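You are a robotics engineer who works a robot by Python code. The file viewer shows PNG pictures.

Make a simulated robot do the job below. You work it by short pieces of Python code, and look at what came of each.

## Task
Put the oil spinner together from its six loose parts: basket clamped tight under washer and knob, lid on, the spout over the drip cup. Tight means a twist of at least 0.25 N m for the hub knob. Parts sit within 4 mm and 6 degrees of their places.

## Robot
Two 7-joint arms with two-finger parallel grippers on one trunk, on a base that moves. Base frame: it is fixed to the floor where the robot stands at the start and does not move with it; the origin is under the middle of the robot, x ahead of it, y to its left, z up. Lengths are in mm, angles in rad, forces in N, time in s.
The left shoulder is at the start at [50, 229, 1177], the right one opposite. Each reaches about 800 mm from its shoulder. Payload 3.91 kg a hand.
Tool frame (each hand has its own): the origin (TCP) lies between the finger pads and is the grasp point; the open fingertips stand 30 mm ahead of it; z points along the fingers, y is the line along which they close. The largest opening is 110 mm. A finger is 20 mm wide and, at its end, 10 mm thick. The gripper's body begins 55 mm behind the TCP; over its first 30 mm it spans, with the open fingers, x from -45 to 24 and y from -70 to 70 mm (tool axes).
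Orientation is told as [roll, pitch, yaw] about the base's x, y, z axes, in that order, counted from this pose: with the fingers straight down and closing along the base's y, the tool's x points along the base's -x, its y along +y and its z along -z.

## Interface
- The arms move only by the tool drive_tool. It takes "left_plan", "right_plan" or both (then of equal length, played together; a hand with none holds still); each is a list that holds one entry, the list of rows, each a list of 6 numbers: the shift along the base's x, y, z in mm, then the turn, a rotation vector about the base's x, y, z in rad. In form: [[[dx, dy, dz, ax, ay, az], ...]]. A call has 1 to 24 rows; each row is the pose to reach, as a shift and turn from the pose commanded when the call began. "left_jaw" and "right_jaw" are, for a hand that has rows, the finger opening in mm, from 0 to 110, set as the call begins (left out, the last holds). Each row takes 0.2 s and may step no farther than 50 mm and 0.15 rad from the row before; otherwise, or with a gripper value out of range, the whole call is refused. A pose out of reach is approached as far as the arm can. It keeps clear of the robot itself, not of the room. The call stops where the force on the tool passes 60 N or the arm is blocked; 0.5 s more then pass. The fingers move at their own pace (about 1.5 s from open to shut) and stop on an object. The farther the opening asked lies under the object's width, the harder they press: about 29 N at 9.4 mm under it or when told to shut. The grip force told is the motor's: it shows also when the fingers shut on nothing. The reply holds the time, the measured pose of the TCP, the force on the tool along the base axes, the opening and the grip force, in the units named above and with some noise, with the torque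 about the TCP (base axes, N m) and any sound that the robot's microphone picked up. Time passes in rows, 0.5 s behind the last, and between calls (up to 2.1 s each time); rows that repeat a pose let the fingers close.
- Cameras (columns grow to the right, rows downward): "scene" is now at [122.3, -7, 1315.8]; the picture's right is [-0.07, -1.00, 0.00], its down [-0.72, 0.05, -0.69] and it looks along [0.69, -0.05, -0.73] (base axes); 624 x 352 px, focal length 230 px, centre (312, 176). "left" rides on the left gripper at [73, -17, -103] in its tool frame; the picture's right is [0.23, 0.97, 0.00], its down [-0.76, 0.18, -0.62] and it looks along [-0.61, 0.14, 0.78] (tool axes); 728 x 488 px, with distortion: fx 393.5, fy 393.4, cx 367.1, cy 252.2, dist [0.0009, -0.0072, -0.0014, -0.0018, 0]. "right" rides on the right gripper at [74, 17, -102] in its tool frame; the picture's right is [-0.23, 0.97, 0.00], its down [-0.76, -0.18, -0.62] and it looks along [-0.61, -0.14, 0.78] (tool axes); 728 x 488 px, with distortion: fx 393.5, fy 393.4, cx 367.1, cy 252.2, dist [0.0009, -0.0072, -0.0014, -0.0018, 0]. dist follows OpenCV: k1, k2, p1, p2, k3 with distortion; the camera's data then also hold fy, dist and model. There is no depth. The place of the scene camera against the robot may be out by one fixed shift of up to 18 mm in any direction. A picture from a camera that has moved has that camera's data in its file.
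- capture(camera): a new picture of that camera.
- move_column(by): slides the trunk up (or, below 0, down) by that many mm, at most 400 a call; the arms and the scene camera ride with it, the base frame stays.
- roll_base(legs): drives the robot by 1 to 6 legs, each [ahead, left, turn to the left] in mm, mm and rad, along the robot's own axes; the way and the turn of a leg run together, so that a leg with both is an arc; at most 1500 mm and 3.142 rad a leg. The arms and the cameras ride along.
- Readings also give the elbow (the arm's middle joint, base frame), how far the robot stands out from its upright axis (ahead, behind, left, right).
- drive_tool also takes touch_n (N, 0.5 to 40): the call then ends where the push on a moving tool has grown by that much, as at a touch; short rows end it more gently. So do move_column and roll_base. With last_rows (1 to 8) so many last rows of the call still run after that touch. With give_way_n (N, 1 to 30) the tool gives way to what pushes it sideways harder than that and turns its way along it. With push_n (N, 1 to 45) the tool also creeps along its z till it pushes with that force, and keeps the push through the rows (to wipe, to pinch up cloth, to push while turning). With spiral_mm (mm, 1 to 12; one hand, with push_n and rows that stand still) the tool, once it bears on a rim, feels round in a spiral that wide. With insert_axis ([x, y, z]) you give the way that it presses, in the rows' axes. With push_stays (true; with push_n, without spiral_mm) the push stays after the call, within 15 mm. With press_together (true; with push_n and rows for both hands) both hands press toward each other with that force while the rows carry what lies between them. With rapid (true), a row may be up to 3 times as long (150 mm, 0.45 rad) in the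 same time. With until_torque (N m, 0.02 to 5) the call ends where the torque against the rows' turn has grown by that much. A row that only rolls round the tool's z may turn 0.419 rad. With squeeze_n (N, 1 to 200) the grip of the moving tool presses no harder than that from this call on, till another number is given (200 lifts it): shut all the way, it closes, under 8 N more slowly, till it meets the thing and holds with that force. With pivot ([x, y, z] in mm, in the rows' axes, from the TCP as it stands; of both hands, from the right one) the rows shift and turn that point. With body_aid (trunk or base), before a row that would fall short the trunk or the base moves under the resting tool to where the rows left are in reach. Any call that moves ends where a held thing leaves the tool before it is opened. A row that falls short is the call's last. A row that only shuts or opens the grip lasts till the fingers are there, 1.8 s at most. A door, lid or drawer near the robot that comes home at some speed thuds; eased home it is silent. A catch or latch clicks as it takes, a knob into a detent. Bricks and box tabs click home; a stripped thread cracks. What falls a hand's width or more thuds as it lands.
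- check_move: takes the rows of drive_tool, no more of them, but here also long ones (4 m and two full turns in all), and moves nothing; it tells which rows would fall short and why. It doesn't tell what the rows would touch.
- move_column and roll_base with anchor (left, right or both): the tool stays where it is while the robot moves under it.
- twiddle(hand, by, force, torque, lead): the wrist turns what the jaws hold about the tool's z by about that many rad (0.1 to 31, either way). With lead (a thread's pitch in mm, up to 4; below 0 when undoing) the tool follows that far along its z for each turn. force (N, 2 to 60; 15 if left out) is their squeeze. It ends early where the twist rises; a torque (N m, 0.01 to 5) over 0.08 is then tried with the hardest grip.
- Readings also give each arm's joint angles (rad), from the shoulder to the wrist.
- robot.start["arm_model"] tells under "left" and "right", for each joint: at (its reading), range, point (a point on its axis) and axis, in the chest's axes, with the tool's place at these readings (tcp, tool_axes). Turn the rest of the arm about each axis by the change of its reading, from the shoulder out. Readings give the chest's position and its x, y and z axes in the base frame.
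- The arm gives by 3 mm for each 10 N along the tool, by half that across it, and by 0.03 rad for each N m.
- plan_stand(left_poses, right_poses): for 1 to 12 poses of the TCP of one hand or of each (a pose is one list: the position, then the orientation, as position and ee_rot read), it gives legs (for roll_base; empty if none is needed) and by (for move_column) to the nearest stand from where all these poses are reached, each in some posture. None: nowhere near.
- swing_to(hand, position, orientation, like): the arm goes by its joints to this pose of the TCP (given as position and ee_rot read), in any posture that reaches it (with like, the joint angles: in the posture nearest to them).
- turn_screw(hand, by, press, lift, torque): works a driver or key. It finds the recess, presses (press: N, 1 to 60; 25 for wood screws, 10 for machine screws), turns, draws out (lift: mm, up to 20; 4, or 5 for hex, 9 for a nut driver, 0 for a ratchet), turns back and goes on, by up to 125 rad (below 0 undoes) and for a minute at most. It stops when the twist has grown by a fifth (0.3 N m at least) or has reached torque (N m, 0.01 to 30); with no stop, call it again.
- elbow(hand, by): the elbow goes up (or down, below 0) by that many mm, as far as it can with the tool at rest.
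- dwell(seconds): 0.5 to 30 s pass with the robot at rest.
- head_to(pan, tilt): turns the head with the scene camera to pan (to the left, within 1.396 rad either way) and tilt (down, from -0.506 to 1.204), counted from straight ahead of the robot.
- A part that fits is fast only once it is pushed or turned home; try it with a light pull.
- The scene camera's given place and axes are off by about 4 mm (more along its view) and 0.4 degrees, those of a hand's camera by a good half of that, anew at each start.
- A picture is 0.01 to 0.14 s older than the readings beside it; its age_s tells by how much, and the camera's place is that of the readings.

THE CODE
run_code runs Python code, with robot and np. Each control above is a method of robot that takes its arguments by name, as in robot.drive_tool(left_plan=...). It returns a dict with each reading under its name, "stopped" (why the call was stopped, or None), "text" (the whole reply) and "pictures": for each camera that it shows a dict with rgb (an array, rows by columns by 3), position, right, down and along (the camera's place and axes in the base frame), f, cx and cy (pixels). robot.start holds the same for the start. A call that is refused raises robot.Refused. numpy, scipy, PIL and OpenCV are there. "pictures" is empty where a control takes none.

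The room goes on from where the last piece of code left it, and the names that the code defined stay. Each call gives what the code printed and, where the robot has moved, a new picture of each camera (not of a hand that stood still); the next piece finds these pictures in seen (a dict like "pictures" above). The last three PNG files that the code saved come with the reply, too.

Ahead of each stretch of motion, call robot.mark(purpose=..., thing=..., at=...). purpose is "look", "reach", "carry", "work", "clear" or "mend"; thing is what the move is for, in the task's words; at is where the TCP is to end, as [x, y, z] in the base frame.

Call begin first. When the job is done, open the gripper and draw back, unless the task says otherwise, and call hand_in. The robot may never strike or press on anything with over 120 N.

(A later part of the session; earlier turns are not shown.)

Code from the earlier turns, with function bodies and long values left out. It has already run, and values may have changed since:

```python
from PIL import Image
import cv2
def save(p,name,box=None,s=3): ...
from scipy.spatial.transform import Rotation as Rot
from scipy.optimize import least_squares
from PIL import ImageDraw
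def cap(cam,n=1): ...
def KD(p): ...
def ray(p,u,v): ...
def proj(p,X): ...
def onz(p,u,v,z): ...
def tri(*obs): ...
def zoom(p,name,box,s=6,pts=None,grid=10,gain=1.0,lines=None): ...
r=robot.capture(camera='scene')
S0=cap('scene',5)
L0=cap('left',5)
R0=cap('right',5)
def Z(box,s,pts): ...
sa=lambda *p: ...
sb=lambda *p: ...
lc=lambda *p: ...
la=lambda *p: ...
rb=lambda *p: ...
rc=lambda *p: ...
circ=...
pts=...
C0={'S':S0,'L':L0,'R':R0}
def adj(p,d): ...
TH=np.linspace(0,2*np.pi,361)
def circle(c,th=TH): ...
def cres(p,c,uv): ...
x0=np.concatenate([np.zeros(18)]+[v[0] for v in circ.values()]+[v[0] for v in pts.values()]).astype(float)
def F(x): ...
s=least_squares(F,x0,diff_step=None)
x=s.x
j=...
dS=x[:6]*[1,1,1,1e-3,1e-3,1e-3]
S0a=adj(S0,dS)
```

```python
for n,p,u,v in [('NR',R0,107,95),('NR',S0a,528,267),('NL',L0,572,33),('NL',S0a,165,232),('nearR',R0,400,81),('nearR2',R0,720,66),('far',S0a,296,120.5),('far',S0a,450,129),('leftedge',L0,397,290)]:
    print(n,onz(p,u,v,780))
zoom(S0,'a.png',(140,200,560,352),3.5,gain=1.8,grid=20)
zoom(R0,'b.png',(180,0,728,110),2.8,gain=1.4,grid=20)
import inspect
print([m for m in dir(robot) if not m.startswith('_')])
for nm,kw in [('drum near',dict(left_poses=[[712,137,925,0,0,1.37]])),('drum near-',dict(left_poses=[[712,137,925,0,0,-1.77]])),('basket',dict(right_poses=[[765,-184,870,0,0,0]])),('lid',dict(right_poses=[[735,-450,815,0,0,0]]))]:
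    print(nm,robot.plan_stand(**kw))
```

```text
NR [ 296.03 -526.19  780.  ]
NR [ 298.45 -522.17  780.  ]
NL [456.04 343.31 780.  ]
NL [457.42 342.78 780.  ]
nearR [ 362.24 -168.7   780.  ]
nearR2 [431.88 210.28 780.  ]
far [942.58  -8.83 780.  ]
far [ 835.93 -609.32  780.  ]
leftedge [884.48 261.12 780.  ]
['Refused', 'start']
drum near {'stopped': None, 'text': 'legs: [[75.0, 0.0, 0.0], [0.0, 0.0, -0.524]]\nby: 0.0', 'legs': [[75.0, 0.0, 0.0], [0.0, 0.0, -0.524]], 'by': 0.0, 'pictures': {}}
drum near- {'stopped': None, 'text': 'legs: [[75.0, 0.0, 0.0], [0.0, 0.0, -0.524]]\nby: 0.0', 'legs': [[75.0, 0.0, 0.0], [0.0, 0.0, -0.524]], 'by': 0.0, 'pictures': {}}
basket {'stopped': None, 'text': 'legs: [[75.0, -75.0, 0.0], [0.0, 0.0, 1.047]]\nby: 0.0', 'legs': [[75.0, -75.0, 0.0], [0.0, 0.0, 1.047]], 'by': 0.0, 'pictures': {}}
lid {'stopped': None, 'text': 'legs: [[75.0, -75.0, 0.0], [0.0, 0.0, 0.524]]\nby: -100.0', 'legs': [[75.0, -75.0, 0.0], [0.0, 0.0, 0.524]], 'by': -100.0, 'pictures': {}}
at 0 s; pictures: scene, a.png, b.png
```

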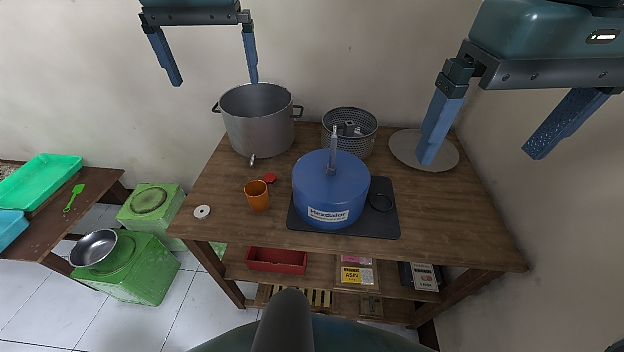

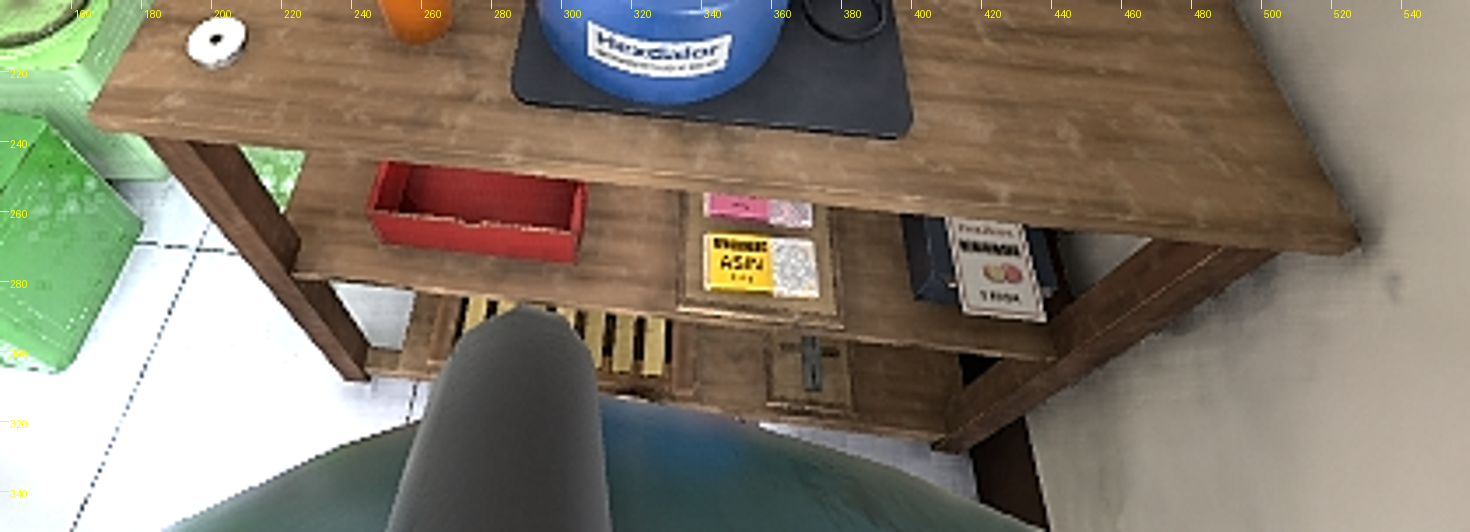

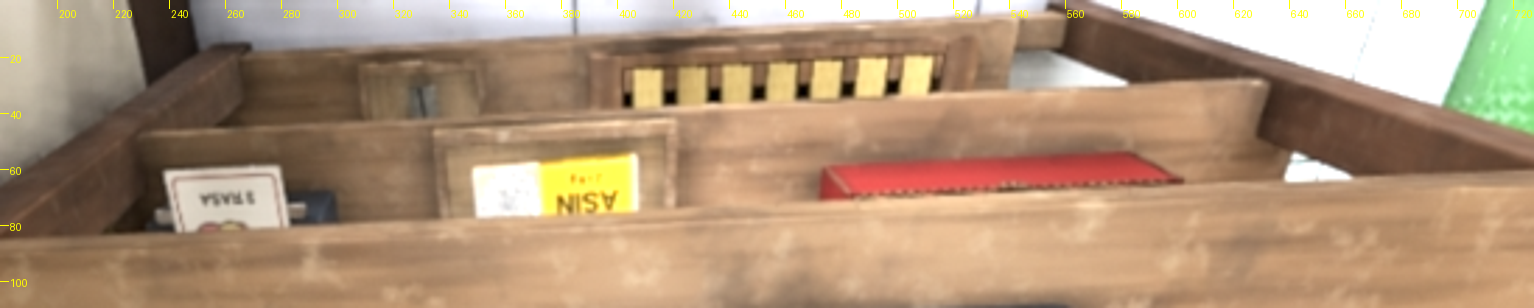

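```python
ang=np.radians(-10.4); A=np.array([np.cos(ang),np.sin(ang),0]);B=np.array([-np.sin(ang),np.cos(ang),0])
ab=lambda X:np.array([np.dot(X,A),np.dot(X,B),X[2]])
s_=lambda x,y:(140+x/3.5-.5,200+y/3.5-.5); r_=lambda x,y:(180+x/2.8-.5,y/2.8-.5)
for n,a,b in [('shelf L',(297,277),(1268,81)),('shelf R',(1056,357),(137,131)),('low shelf L',(400,378),(1016,17)),('low R',(960,433),(243,55)),('foot R',(932,445),(250,45)),('foot L',(368,378),(1052,4))]:
    X,e=tri((S0a,*s_(*a)),(R0,*r_(*b)));print(n,ab(X),e)
for z in (0,80,100):
    print(z,ab(onz(S0a,*s_(1025,400),z)),ab(onz(S0a,*s_(1047,520),z)),ab(onz(S0a,*s_(975,470),z)),ab(onz(R0,*r_(140,50),z)),ab(onz(R0,*r_(195,20),z)))
def Rm(rpy): return Rot.from_euler('xyz',rpy).as_matrix()@np.diag([-1.,1,-1])
AM=robot.start['arm_model']
def fk(h,q):
    m=AM[h];T=np.eye(4);P=[]
    for i in range(7):
        p=np.array(m['point'][i]);P.append(T[:3,:3]@p+T[:3,3])
        R=Rot.from_rotvec(np.array(m['axis'][i])*(q[i]-m['at'][i])).as_matrix()
        M=np.eye(4);M[:3,:3]=R;M[:3,3]=p-R@p;T=T@M
    return T[:3,:3]@np.array(m['tcp'])+T[:3,3],T[:3,:3]@np.array(m['tool_axes']).T,np.array(P)
for q4 in (0.035,0.2,0.4,0.6,2.5):
    q=list(AM['left']['at']);q[3]=q4;_,_,P=fk('left',q);print(q4,np.linalg.norm(P[5]-P[1]))
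for d in ([100,100,-250,0,0,-1.7],[130,100,-250,0,0,-1.7],[150,100,-250,0,0,-1.7]):
    print(robot.check_move(left_plan=[[d]])['text'])
```

```text
shelf L [405.11 370.83 424.57] [2.9, 2.9]
shelf R [ 404.33 -413.59  422.87] [1.7, 1.7]
low shelf L [409.16 333.05  36.04] [4.4, 4.4]
low R [ 388.19 -388.31  180.03] [4.4, 4.4]
foot R [ 409.19 -419.49  -12.9 ] [1.4, 1.4]
foot L [409.91 387.59  -9.83] [1.0, 1.0]
0 [ 476.95 -556.17    0.  ] [ 337.33 -549.46    0.  ] [ 383.91 -467.27    0.  ] [ 405.65 -529.27    0.  ] [ 382.62 -467.8     0.  ]
80 [ 455.48 -521.31   80.  ] [ 324.4  -515.01   80.  ] [ 368.13 -437.84   80.  ] [ 395.91 -504.72   80.  ] [ 374.31 -447.08   80.  ]
100 [ 450.12 -512.59  100.  ] [ 321.17 -506.4   100.  ] [ 364.19 -430.48  100.  ] [ 393.47 -498.59  100.  ] [ 372.23 -441.89  100.  ]
0.035 610.5970438147616
0.2 610.940009377441
0.4 605.7879022249995
0.6 594.5850963823274
2.5 230.55802518983816
every row is in reach
every row is in reach
every row is in reach
at 0 s; pictures: scene
```

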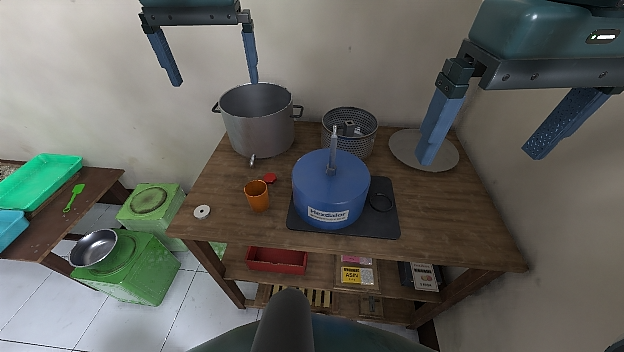

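```python
robot.mark(purpose="reach",thing="drip cup",at=[525,106,860])
r=robot.roll_base(legs=[[78.8,93.2,-0.1815]])
print(r['text'])
S1=cap('scene',5);L1=cap('left',5);R1=cap('right',5)
print(S1['position'],L1['position'],R1['position'])
```

```text
clock: 1.8
left_position: [602.0, 110.4, 1173.6]
left_ee_rot: [-0.001, -0.001, -0.183]
left_force: [0.6, -0.2, -0.1]
left_wrist_torque: [0.01, -0.01, 0.0]
left_grip_width: 109.8
left_gripper_force: 0.0
left_joint angles: [2.093, 0.424, -1.775, 1.347, 2.028, -1.698, 0.904]
left_elbow: [445.6, 361.8, 1316.7]
right_position: [341.0, -158.4, 1181.0]
right_ee_rot: [0.001, -0.001, -0.183]
right_force: [0.3, 0.4, -0.8]
right_wrist_torque: [0.0, -0.04, -0.02]
right_grip_width: 110.0
right_gripper_force: 0.1
right_joint angles: [-0.154, 2.426, 0.696, 2.196, -0.651, 1.375, -2.229]
right_elbow: [110.2, -347.4, 1415.6]
trunk travel left (down, up): [-397.0, 106.0]
robot x, y, heading: [91.1, 86.3, -0.181]
stands out: [550.0, 295.0, 407.0, 494.0]
chest position: [86.8, 85.2, 1177.4]
chest axes: [[0.9835, -0.1807, -0.0002], [0.1807, 0.9835, -0.0002], [0.0003, 0.0002, 1.0]]
head pan, tilt: [-0.075, 0.812]
[ 206.4   56.4 1315.8] [ 526.8  105.9 1277.3] [ 272.1 -129.4 1284.4]
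at 2 s; pictures: scene, right, left
```

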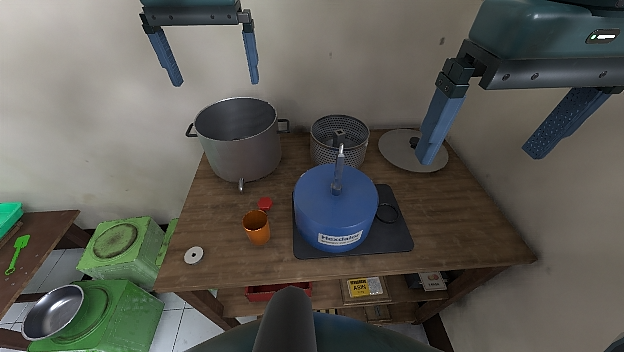

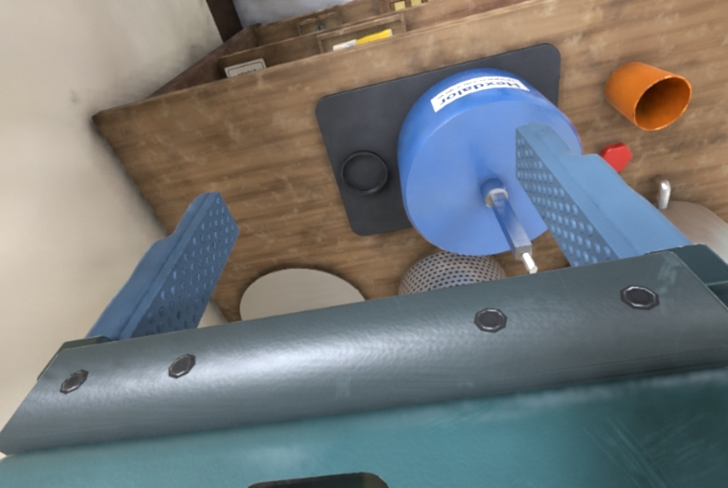

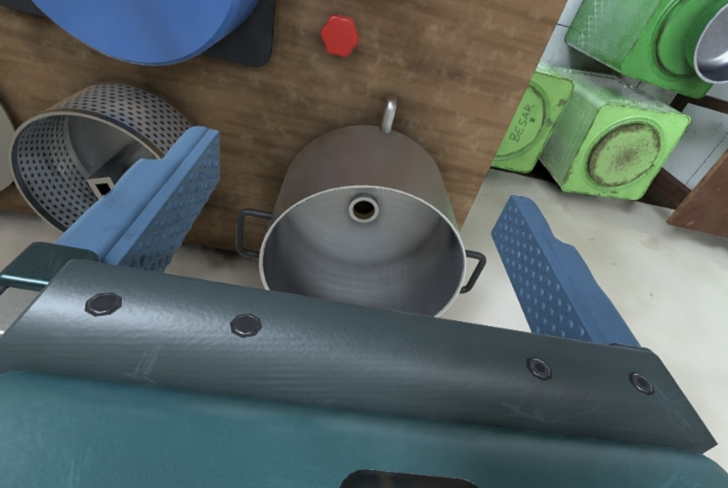

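```python
ST=r
zoom(L1,'a.png',(220,0,500,330),4.5,grid=20,gain=1.3)
zoom(R1,'b.png',(330,40,728,300),4,grid=20,gain=1.1)
zoom(S1,'c.png',(175,85,455,275),5.6,grid=20,gain=1.4)
```

```text
at 2 s; pictures: a.png, b.png, c.png
```

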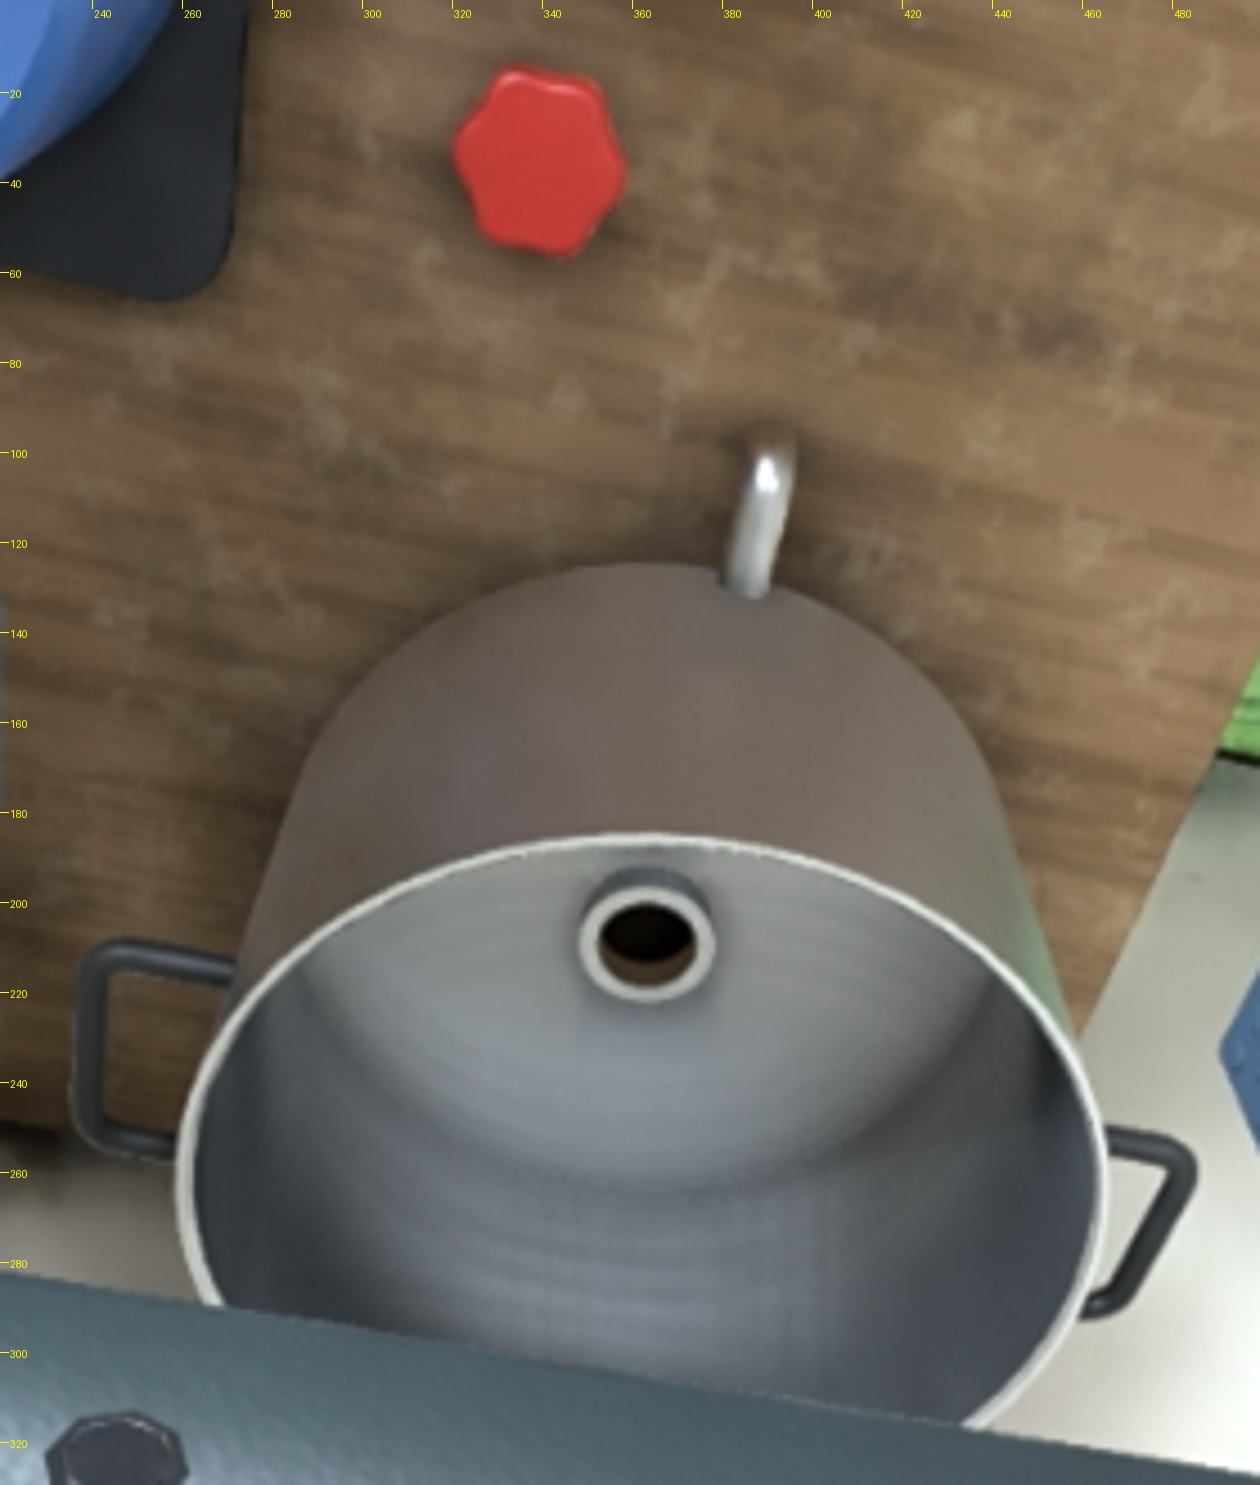

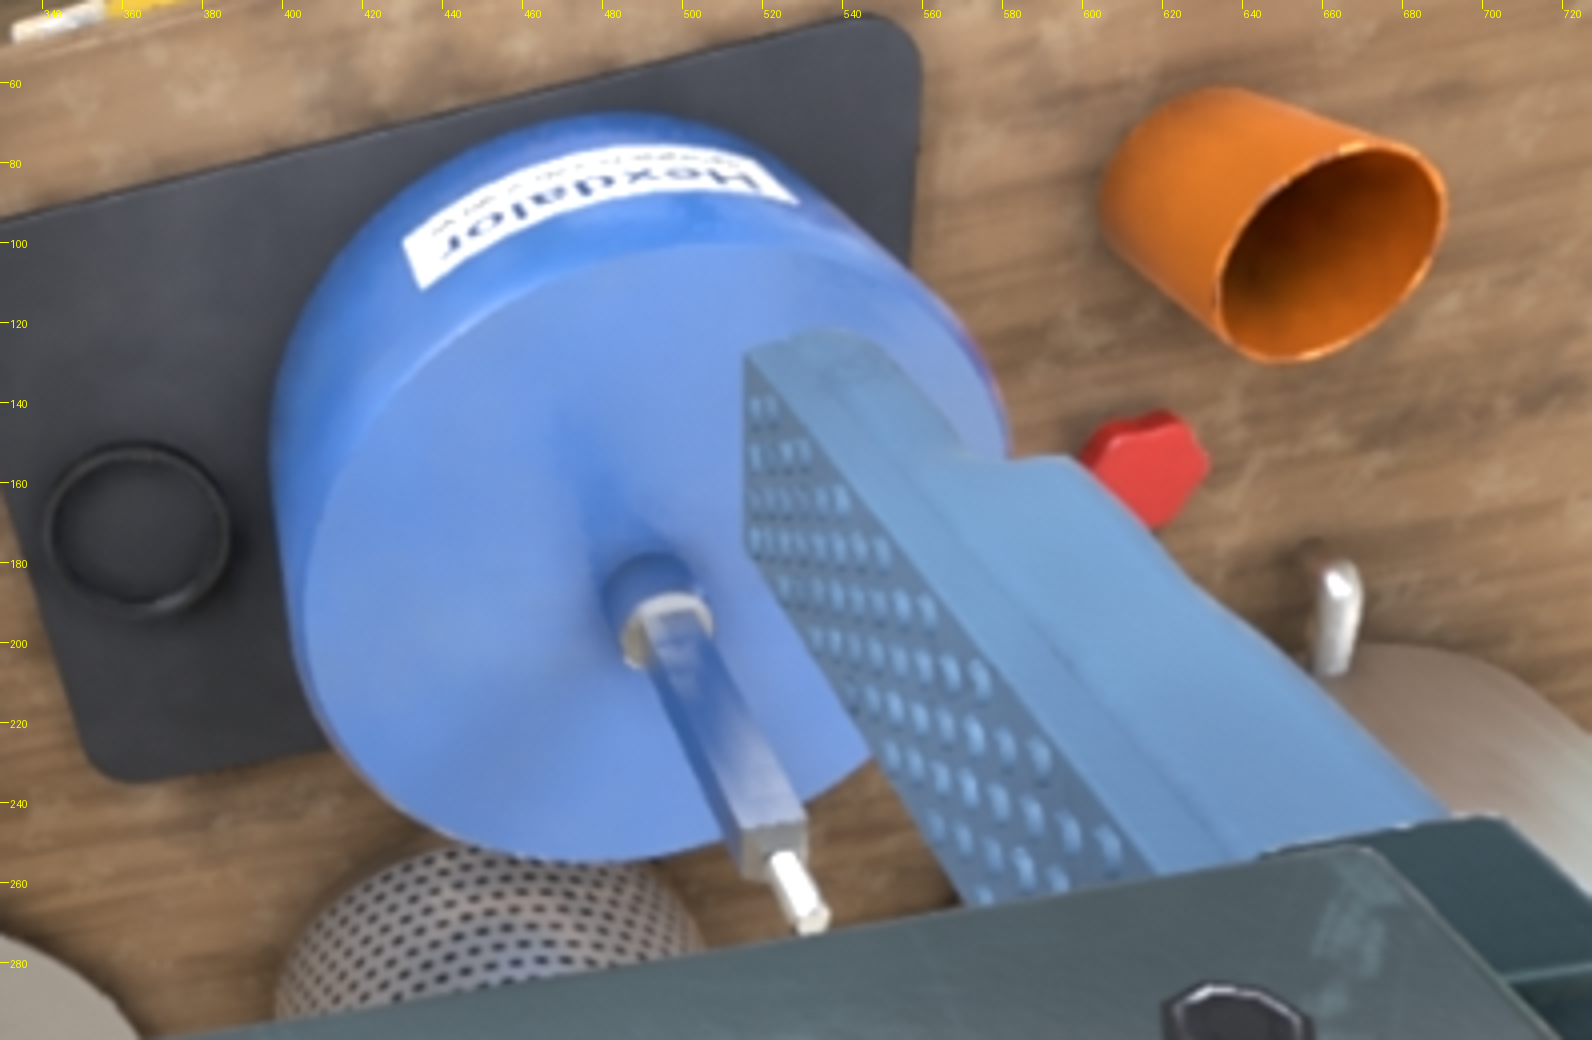

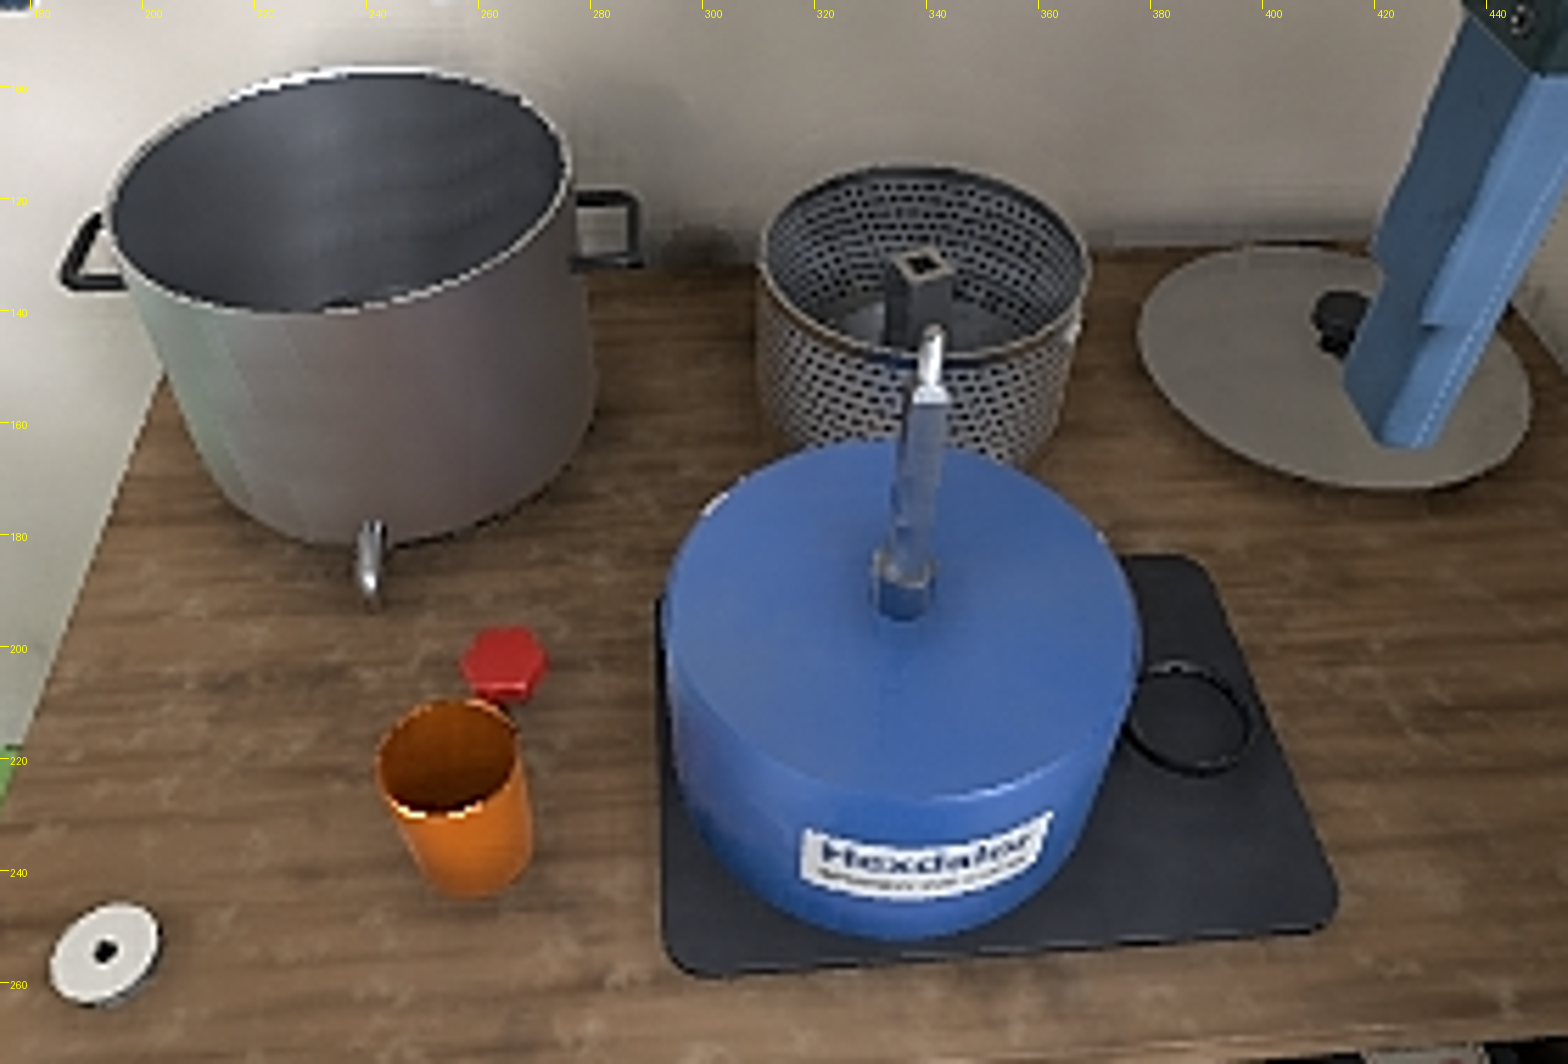

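```python
zoom(L1,'a.png',(0,70,200,240),7,grid=20,gain=1.3)
zoom(R1,'b.png',(465,170,555,280),11,grid=10,gain=1.1)
zoom(S1,'c.png',(300,105,455,205),10,grid=10,gain=1.5)
```

```text
at 2 s; pictures: a.png, b.png, c.png
```

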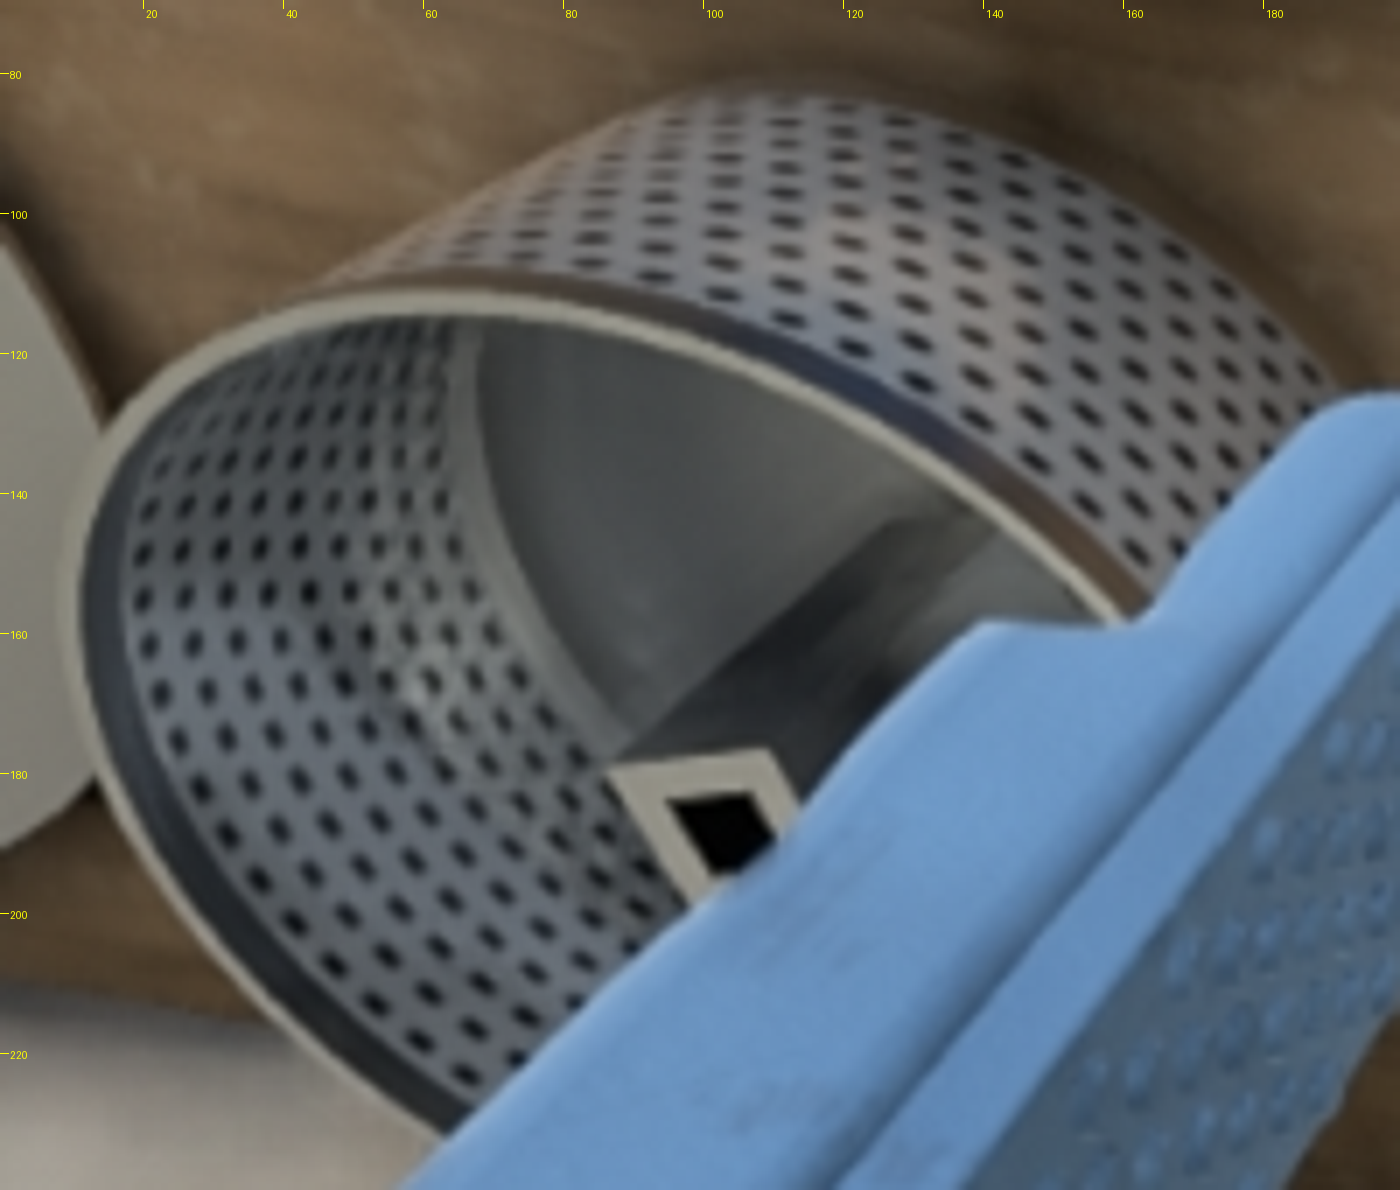

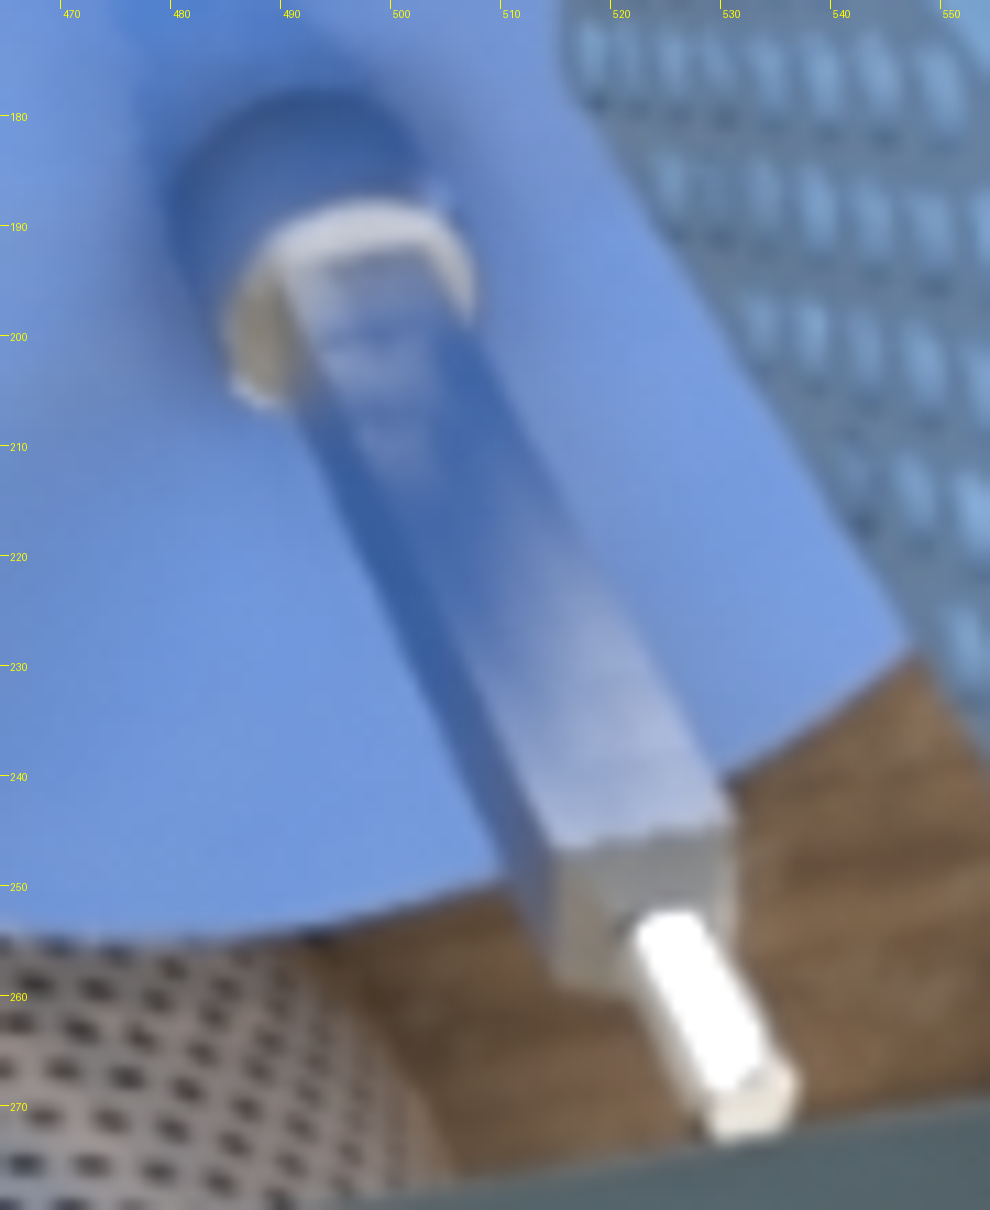

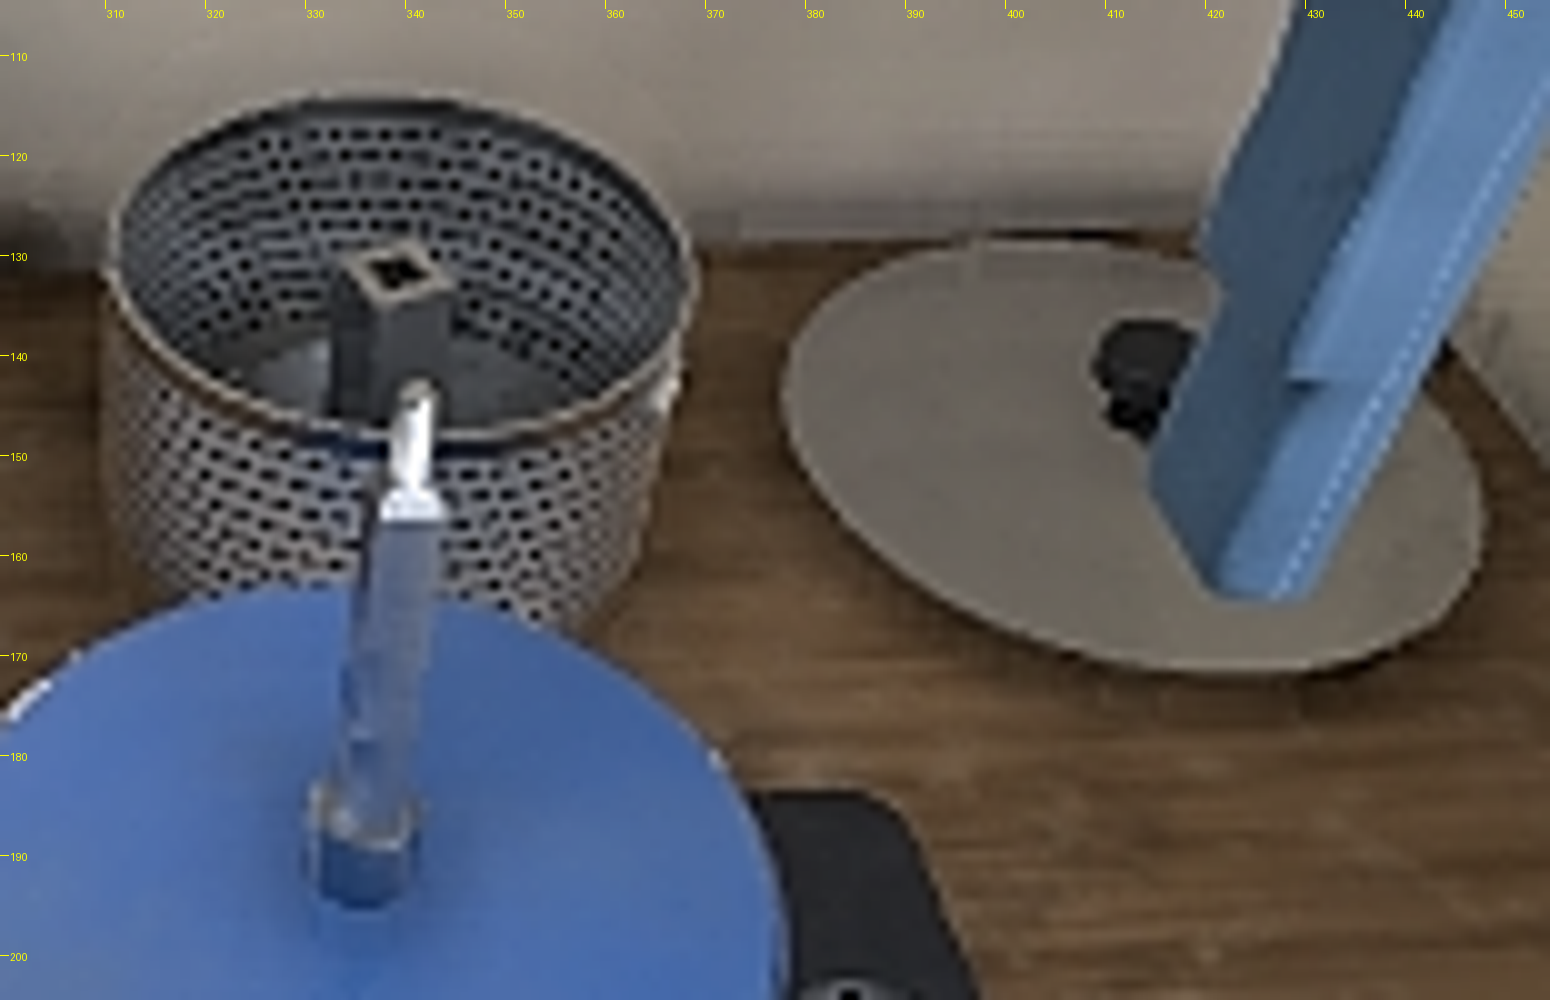

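```python
V={'S0':S0,'L0':L0,'R0':R0,'S1':S1,'L1':L1,'R1':R1}
CI={k:[np.array(v[0],float),{c+'0':list(u) for c,u in v[1].items()}] for k,v in circ.items()}
PT={k:[np.array(v[0],float),{c+'0':u for c,u in v[1].items()}] for k,v in pts.items()}
l1a=lambda *p:Z((220,0),4.5,p); r1b=lambda *p:Z((330,40),4,p); s1c=lambda *p:Z((175,85),5.6,p)
l1d=lambda *p:Z((0,70),7,p); r1e=lambda *p:Z((465,170),11,p); s1f=lambda *p:Z((300,105),10,p)
CI['cuprim'][1].update(R1=r1b((1217,300),(1245,225),(1310,165),(1375,146),(1425,165),(1444,212),(1410,290),(1345,343),(1280,359),(1235,340)),S1=s1c((380,765),(405,720),(455,703),(505,718),(519,748),(490,797),(440,813),(395,800)))
CI['drumrim'][1].update(L1=l1a((210,1295),(185,1180),(215,1055),(310,945),(460,865),(640,838),(820,868),(980,960),(1075,1080),(1101,1190),(1070,1320),(990,1415)),S1=s1c((110,220),(150,148),(260,88),(380,70),(500,92),(555,130),(570,168),(530,235),(430,292),(300,312),(190,300),(128,262)))
CI['drumbot'][1].update(L1=l1a((330,710),(400,638),(520,580),(640,563),(830,605),(920,668),(975,745)),S1=s1c((240,510),(310,540),(430,537),(520,500),(575,445)))
CI['basrim'][1].update(L1=l1d((1110,612),(950,485),(750,368),(600,318),(450,300),(270,328),(130,412),(70,600),(110,790),(220,965),(420,1125)),S1=s1f((110,260),(160,165),(270,108),(400,97),(560,130),(660,200),(693,280),(630,385),(480,434),(300,420),(160,350)))
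CI['washer'][1].update(S1=s1c((50,965),(75,918),(120,902),(160,935),(135,985),(88,1001)))
CI['ring'][1].update(R1=r1b((48,530),(75,475),(135,453),(200,477),(227,530),(205,585),(145,609),(78,588)))
CI['lid'][1].update(S1=s1f((780,390),(815,305),(900,258),(1030,240),(1170,255),(1440,420),(1484,525),(1430,620),(1250,673),(1080,648),(920,575),(815,480)),L1=l1d((10,255),(60,335),(95,410),(90,785),(10,843)))
CI['basetop'][1].update(R1=r1b((320,725),(380,800),(480,847),(600,861),(700,848),(850,778)),S1=s1c((666,600),(700,522),(780,458),(860,440),(980,455),(1070,505),(1125,580)))
CI['hole']=[np.array([821,115,800,16.]),{'L1':l1a((598,943),(612,912),(647,901),(683,913),(697,943),(682,975),(647,987),(612,975))}]
CI['holeO']=[np.array([821,115,800,21.]),{'L1':l1a((580,943),(600,902),(647,886),(695,902),(715,943),(695,986),(647,1003),(600,986)),'L0':lc((503,1050),(522,1072),(555,1081),(588,1072))}]
PT['washerhole'][1].update(S1=s1c((105,951))[0])
PT['shafttop'][1].update(R1=r1e((752,1102))[0],S1=s1f((418,392))[0])
PT['hub'][1].update(L1=l1d((735,838))[0],S1=s1f((396,271))[0])
PT['lab1'][1].update(R1=r1b((421,291))[0],S1=s1c((1053,812))[0])
PT['lab2'][1].update(R1=r1b((402,242))[0],S1=s1c((1035,866))[0])
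PT['knob'][1].update(L1=l1a((540,167))[0],R1=r1b((1148,476))[0],S1=s1c((504,657))[0])
PT['collar'][1].update(R1=r1e((350,308))[0],S1=s1f((364,808))[0])
PT['sqNL']=[np.array([521,-81,1005.]),{'L0':la((243,218))[0],'R1':r1e((735,822))[0],'S1':s1f((379,520))[0]}]
PT['sqNR']=[np.array([521,-95,1005.]),{'L0':la((113,170))[0],'R1':r1e((553,848))[0],'S1':s1f((445,518))[0]}]
PT['spoutroot']=[np.array([712,135,800.]),{'L0':lc((669,803))[0],'L1':l1a((747,597))[0],'R1':r1b((1331,673))[0],'S1':s1c((373,521))[0],'S0':sa((590,673))[0]}]
def adjc(p,d):
    M=np.stack([p['right'],p['down'],p['along']],1)
    return adj(p,np.r_[M@d[:3],M@d[3:]*1e-3])
CAL={k:np.zeros(6) for k in 'SLR'}; VD={}
def bundle(show=True):
    global VA,G
    vs=list(V)
    x0=np.concatenate([CAL[k] for k in 'SLR']+[VD.get(v,np.zeros(6)) for v in vs]+[v[0] for v in CI.values()]+[v[0] for v in PT.values()])
    def un(x):
        C={v:adjc(V[v],x[6*'SLR'.index(v[0]):][:6]+x[18+6*i:][:6]) for i,v in enumerate(vs)}
        j=18+6*len(vs);g={}
        for k in CI: g[k]=x[j:j+4];j+=4
        for k in PT: g[k]=x[j:j+3];j+=3
        return C,g
    def F(x):
        C,g=un(x)
        r=[x[0:3]/10,x[3:6]/5,x[6:9]/1.5,x[9:12]/3,x[12:15]/1.5,x[15:18]/3,x[18:18+6*len(vs)]/np.tile([.6,.6,.6,1,1,1],len(vs))]
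        for k,v in CI.items():
            for c,uv in v[1].items(): r.append(cres(C[c],g[k],uv)/.7)
        for k,v in PT.items():
            for c,uv in v[1].items(): r.append((proj(C[c],g[k])[0]-uv)/.5)
        for a,b in [('hole','drumrim'),('holeO','drumrim'),('drumbot','drumrim'),('hub','basrim'),('collar','shafttop'),('basetop','shafttop')]: r.append((g[a][:2]-g[b][:2])/.3)
        r.append([(g['hole'][2]-g['holeO'][2])/.1]);r.append((g['washer'][:3]-g['washerhole'])/.2)
        return np.concatenate(r)
    s=least_squares(F,x0,loss='soft_l1',max_nfev=25);x=s.x
    for i,k in enumerate('SLR'): CAL[k]=x[6*i:6*i+6]
    for i,v in enumerate(vs): VD[v]=x[18+6*i:][:6]
    VA,G=un(x)
    for k in CI: CI[k][0]=G[k]
    for k in PT: PT[k][0]=G[k]
    print(s.cost,len(s.fun),CAL)
    if show:
        for k in G: print(k,G[k])
bundle()
zq=G['sqNL'][2]
q=[onz(VA['L0'],*u,zq) for u in la((113,170),(243,218),(246,329))];print(q,[ (np.degrees(np.arctan2(*(q[i+1]-q[i])[1::-1])),np.linalg.norm(q[i+1]-q[i])) for i in (0,1)])
q=[onz(VA['L1'],*u,G['hub'][2]) for u in l1d((695,905),(606,767),(768,748),(803,805))];print(q,[ (np.degrees(np.arctan2(*(q[i+1]-q[i])[1::-1])),np.linalg.norm(q[i+1]-q[i])) for i in (0,1,2)])
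q=[onz(VA['L1'],*u,G['hub'][2]) for u in l1d((665,799),(753,791))];print(np.linalg.norm(q[1]-q[0]))
print('spout tip',onz(VA['L1'],*l1a((772,450))[0],788))
```

```text
60.517335858317296 434 {'S': array([-0.23,  3.75,  7.22, -1.22,  3.77, -2.72]), 'L': array([ 1.21, -2.5 , -1.66,  2.87,  3.2 , -3.03]), 'R': array([ 1.49, -1.32,  2.01,  4.57,  3.28, -4.91])}
cuprim [519.87 107.35 857.08  27.82]
drumrim [813.29 117.28 949.68 111.4 ]
drumbot [813.28 117.26 798.99 114.  ]
basrim [ 758.11 -178.37  890.24   88.67]
washer [503.98 259.6  793.71  21.2 ]
ring [ 498.86 -230.03  793.64   30.07]
lid [ 721.41 -444.1   790.84  116.58]
basetop [524.36 -85.45 892.14  97.87]
hole [813.22 117.28 813.32  15.45]
holeO [813.36 117.27 813.32  21.  ]
washerhole [503.95 259.6  793.71]
shafttop [ 524.35  -85.47 1033.9 ]
hub [ 758.11 -178.33  883.19]
lab1 [ 430.55 -117.99  864.33]
lab2 [ 430.1  -117.85  824.33]
knob [603.57  82.4  807.25]
collar [524.23 -85.59 915.94]
sqNL [ 519.36  -77.81 1008.3 ]
sqNR [ 516.98  -91.73 1008.34]
spoutroot [704.06 138.79 810.36]
[array([ 517.13,  -91.95, 1008.3 ]), array([ 519.26,  -77.75, 1008.3 ]), array([ 532.97,  -80.55, 1008.3 ])] [(np.float64(81.48257104118282), np.float64(14.358278103657439)), (np.float64(-11.51701040776942), np.float64(13.999199914377233))]
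[array([ 771.41, -188.03,  883.19]), array([ 746.47, -192.86,  883.19]), array([ 741.69, -166.01,  883.19]), array([ 751.67, -163.97,  883.19])] [(np.float64(-169.04921541149807), np.float64(25.399754296519976)), (np.float64(100.09630593276546), np.float64(27.268012848247956)), (np.float64(11.542320406642629), np.float64(10.18967048667631))]
14.729749088713161
spout tip [671.4  144.15 788.  ]
at 2 s; pictures: none, as the robot has not moved
```

```python
from scipy.interpolate import BSpline
from scipy.spatial.transform import Slerp
def RY(deg,lean=0): return Rot.from_euler('z',deg,degrees=True)*Rot.from_euler('y',-lean,degrees=True)
CMD={}
def sync(r,hs=('left','right')):
    for h in hs: CMD[h]=(np.array(r[h+'_position'],float),Rot.from_euler('xyz',r[h+'_ee_rot']))
sync(ST)
def ease(n,acc=.3):
    t=np.linspace(0,1,1001);v=np.minimum(1,np.minimum(t,1-t)/acc);s=np.cumsum(v);s/=s[-1]
    return np.interp(np.arange(1,n+1)/n,t,s)
def path(h,ctrl,R=None,n=12,rspan=(0,1),acc=.3,start=None):
    p0,R0_=start or CMD[h];R=R0_ if R is None else R
    c=np.vstack([p0]+[np.array(q,float) for q in ctrl]);k=min(2,len(c)-1)
    kn=np.r_[[0]*k,np.linspace(0,1,len(c)-k+1),[1]*k]
    P=BSpline(kn,c,k)(np.linspace(0,1,400));L=np.r_[0,np.cumsum(np.linalg.norm(np.diff(P,axis=0),axis=1)+1e-9)];L/=L[-1]
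    s=ease(n,acc);sl=Slerp([0,1],Rot.concatenate([R0_,R]))
    return [(np.array([np.interp(a,L,P[:,i]) for i in range(3)]),sl(float(np.clip((a-rspan[0])/(rspan[1]-rspan[0]),0,1)))) for a in s]
def rows(h,poses):
    p0,R0_=CMD[h]
    return [[float(v) for v in np.r_[p-p0,(R*R0_.inv()).as_rotvec()]] for p,R in poses]
def steps(h,poses):
    q=[CMD[h]]+poses
    return round(max(np.linalg.norm(b[0]-a[0]) for a,b in zip(q,q[1:])),1),round(max((b[1]*a[1].inv()).magnitude() for a,b in zip(q,q[1:])),3)
def check(**hp):
    for h in hp: print(h,'max step',steps(h,hp[h]))
    t=robot.check_move(**{h+'_plan':[rows(h,p)] for h,p in hp.items()})['text'];print(t);return t.startswith('every row')
def brief(r,hs=('left','right')):
    print('t',r.get('clock'),'stopped:',r['stopped'],'chest',r.get('chest position'))
    for h in hs: print(h,r[h+'_position'],r[h+'_ee_rot'],'F',r[h+'_force'],'T',r[h+'_wrist_torque'],'w',r[h+'_grip_width'],r[h+'_gripper_force'],'\n   q',r[h+'_joint angles'],'elb',r[h+'_elbow'])
    std=('clock','left_position','left_ee','left_force:','left_wrist','left_grip','left_joint','left_elbow','right_position','right_ee','right_force:','right_wrist','right_grip','right_joint','right_elbow','trunk travel','robot x','stands','chest','head pan')
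    for l in r['text'].split('\n'):
        if not l.startswith(std): print('  >>',l)
def go(left=None,right=None,**kw):
    global ST
    hp={h:p for h,p in (('left',left),('right',right)) if p}
    r=robot.drive_tool(**{h+'_plan':[rows(h,p)] for h,p in hp.items()},**kw);ST=r
    for h,p in hp.items(): CMD[h]=p[-1]
    if r['stopped'] or 'push_n' in kw or 'give_way_n' in kw: sync(r,hp)
    brief(r,hp);return r
dc=G['drumrim'][:2];phi=np.radians(124.3)
dg=dc+111.4*np.array([np.cos(phi),np.sin(phi)])
pl=path('left',[[700,200,1160],[*dg,1040]],RY(-145.7),n=21,acc=.2)
pr=path('right',[[400,0,1180],[505,107,1100],[520,107.4,935]],RY(-25),n=21)
if check(left=pl,right=pr):
    robot.mark(purpose="reach",thing="drip cup",at=[520,107,935])
    go(left=pl,right=pr,left_jaw=50,right_jaw=85)
    S2=cap('scene',3);L2=cap('left',3);R2=cap('right',3)
```

```text
left max step (np.float64(14.1), 0.14)
right max step (np.float64(32.5), 0.017)
right hand would fall short: row 7, 8, 9, 10, 11, 12, 13, 14, 15, 16, 17, 18, 19, 20, 21 (row 7: joint 2 at its end (1 is at the shoulder); short by 15.0 mm and 0.0 rad; another posture of the arm reaches the last pose; with body_aid the robot looks for a place from which the rows are in reach)
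at 2 s; pictures: scene
```

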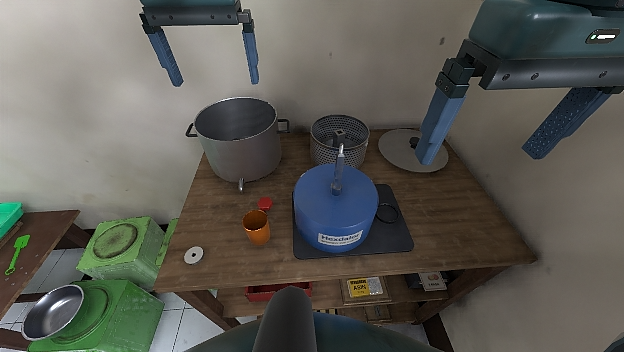

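```python
def chest(r=None):
    r=r or ST; return np.array(r['chest position'],float),np.array(r['chest axes'],float).T
def fkb(h,q,ch=None):
    c,M=ch or chest();p,R,P=fk(h,q);return c+M@p,M@R,c+P@M.T
D3=np.diag([-1.,1,-1])
def ik(h,p,R,q0,ch=None,w=.02):
    rg=np.array(AM[h]['range']);Rt=R.as_matrix()@D3
    def f(q):
        a,b,_=fkb(h,q,ch);return np.r_[(a-p)/10,Rot.from_matrix(b@Rt.T).as_rotvec()*30,(q-q0)*w]
    s=least_squares(f,np.clip(q0,rg[:,0]+.06,rg[:,1]-.06),bounds=(rg[:,0]+.05,rg[:,1]-.05));return s.x,np.linalg.norm(s.fun[:6])
c,M=chest();ch2=(c+62*B,M)
for q0 in ([1.7,.3,1.6,1.3,-1.7,-1.5,-.9],[1.7,.3,1.6,1.3,1.4,1.5,-2.2],[1.7,.3,-1.6,1.3,1.4,1.5,-2.2]):
  for yaw in (-25,30):
    q,e=ik('right',np.array([520,107,1000.]),RY(yaw),np.array(q0),ch2);print(yaw,q,round(e,2),ab(fkb('right',q,ch2)[2][3]))
zoom(R1,'a.png',(60,0,330,180),5,gain=1.4,grid=20)
zoom(S1,'b.png',(380,220,624,352),5,gain=2,grid=20)
```

```text
-25 [ 1.61 -0.35  2.52  0.08 -2.31 -1.8   0.57] 18.53 [ 415.44   28.09 1173.89]
30 [ 1.61 -0.35  2.52  0.08 -2.31 -1.8  -0.39] 18.53 [ 415.44   28.09 1173.9 ]
-25 [ 1.61 -0.35  2.52  0.08  0.83  1.8  -2.57] 18.53 [ 415.44   28.09 1173.94]
30 [ 1.61 -0.35  2.52  0.08  0.83  1.8   2.76] 18.54 [ 415.44   28.09 1173.94]
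-25 [ 2.38 -0.26 -2.52  1.58 -0.35  0.83 -2.01] 0.0 [ 337.     24.85 1379.52]
30 [ 2.37 -0.25 -2.5   1.58 -0.38  0.83 -2.95] 0.0 [ 339.73   21.06 1378.26]
at 2 s; pictures: a.png, b.png
```

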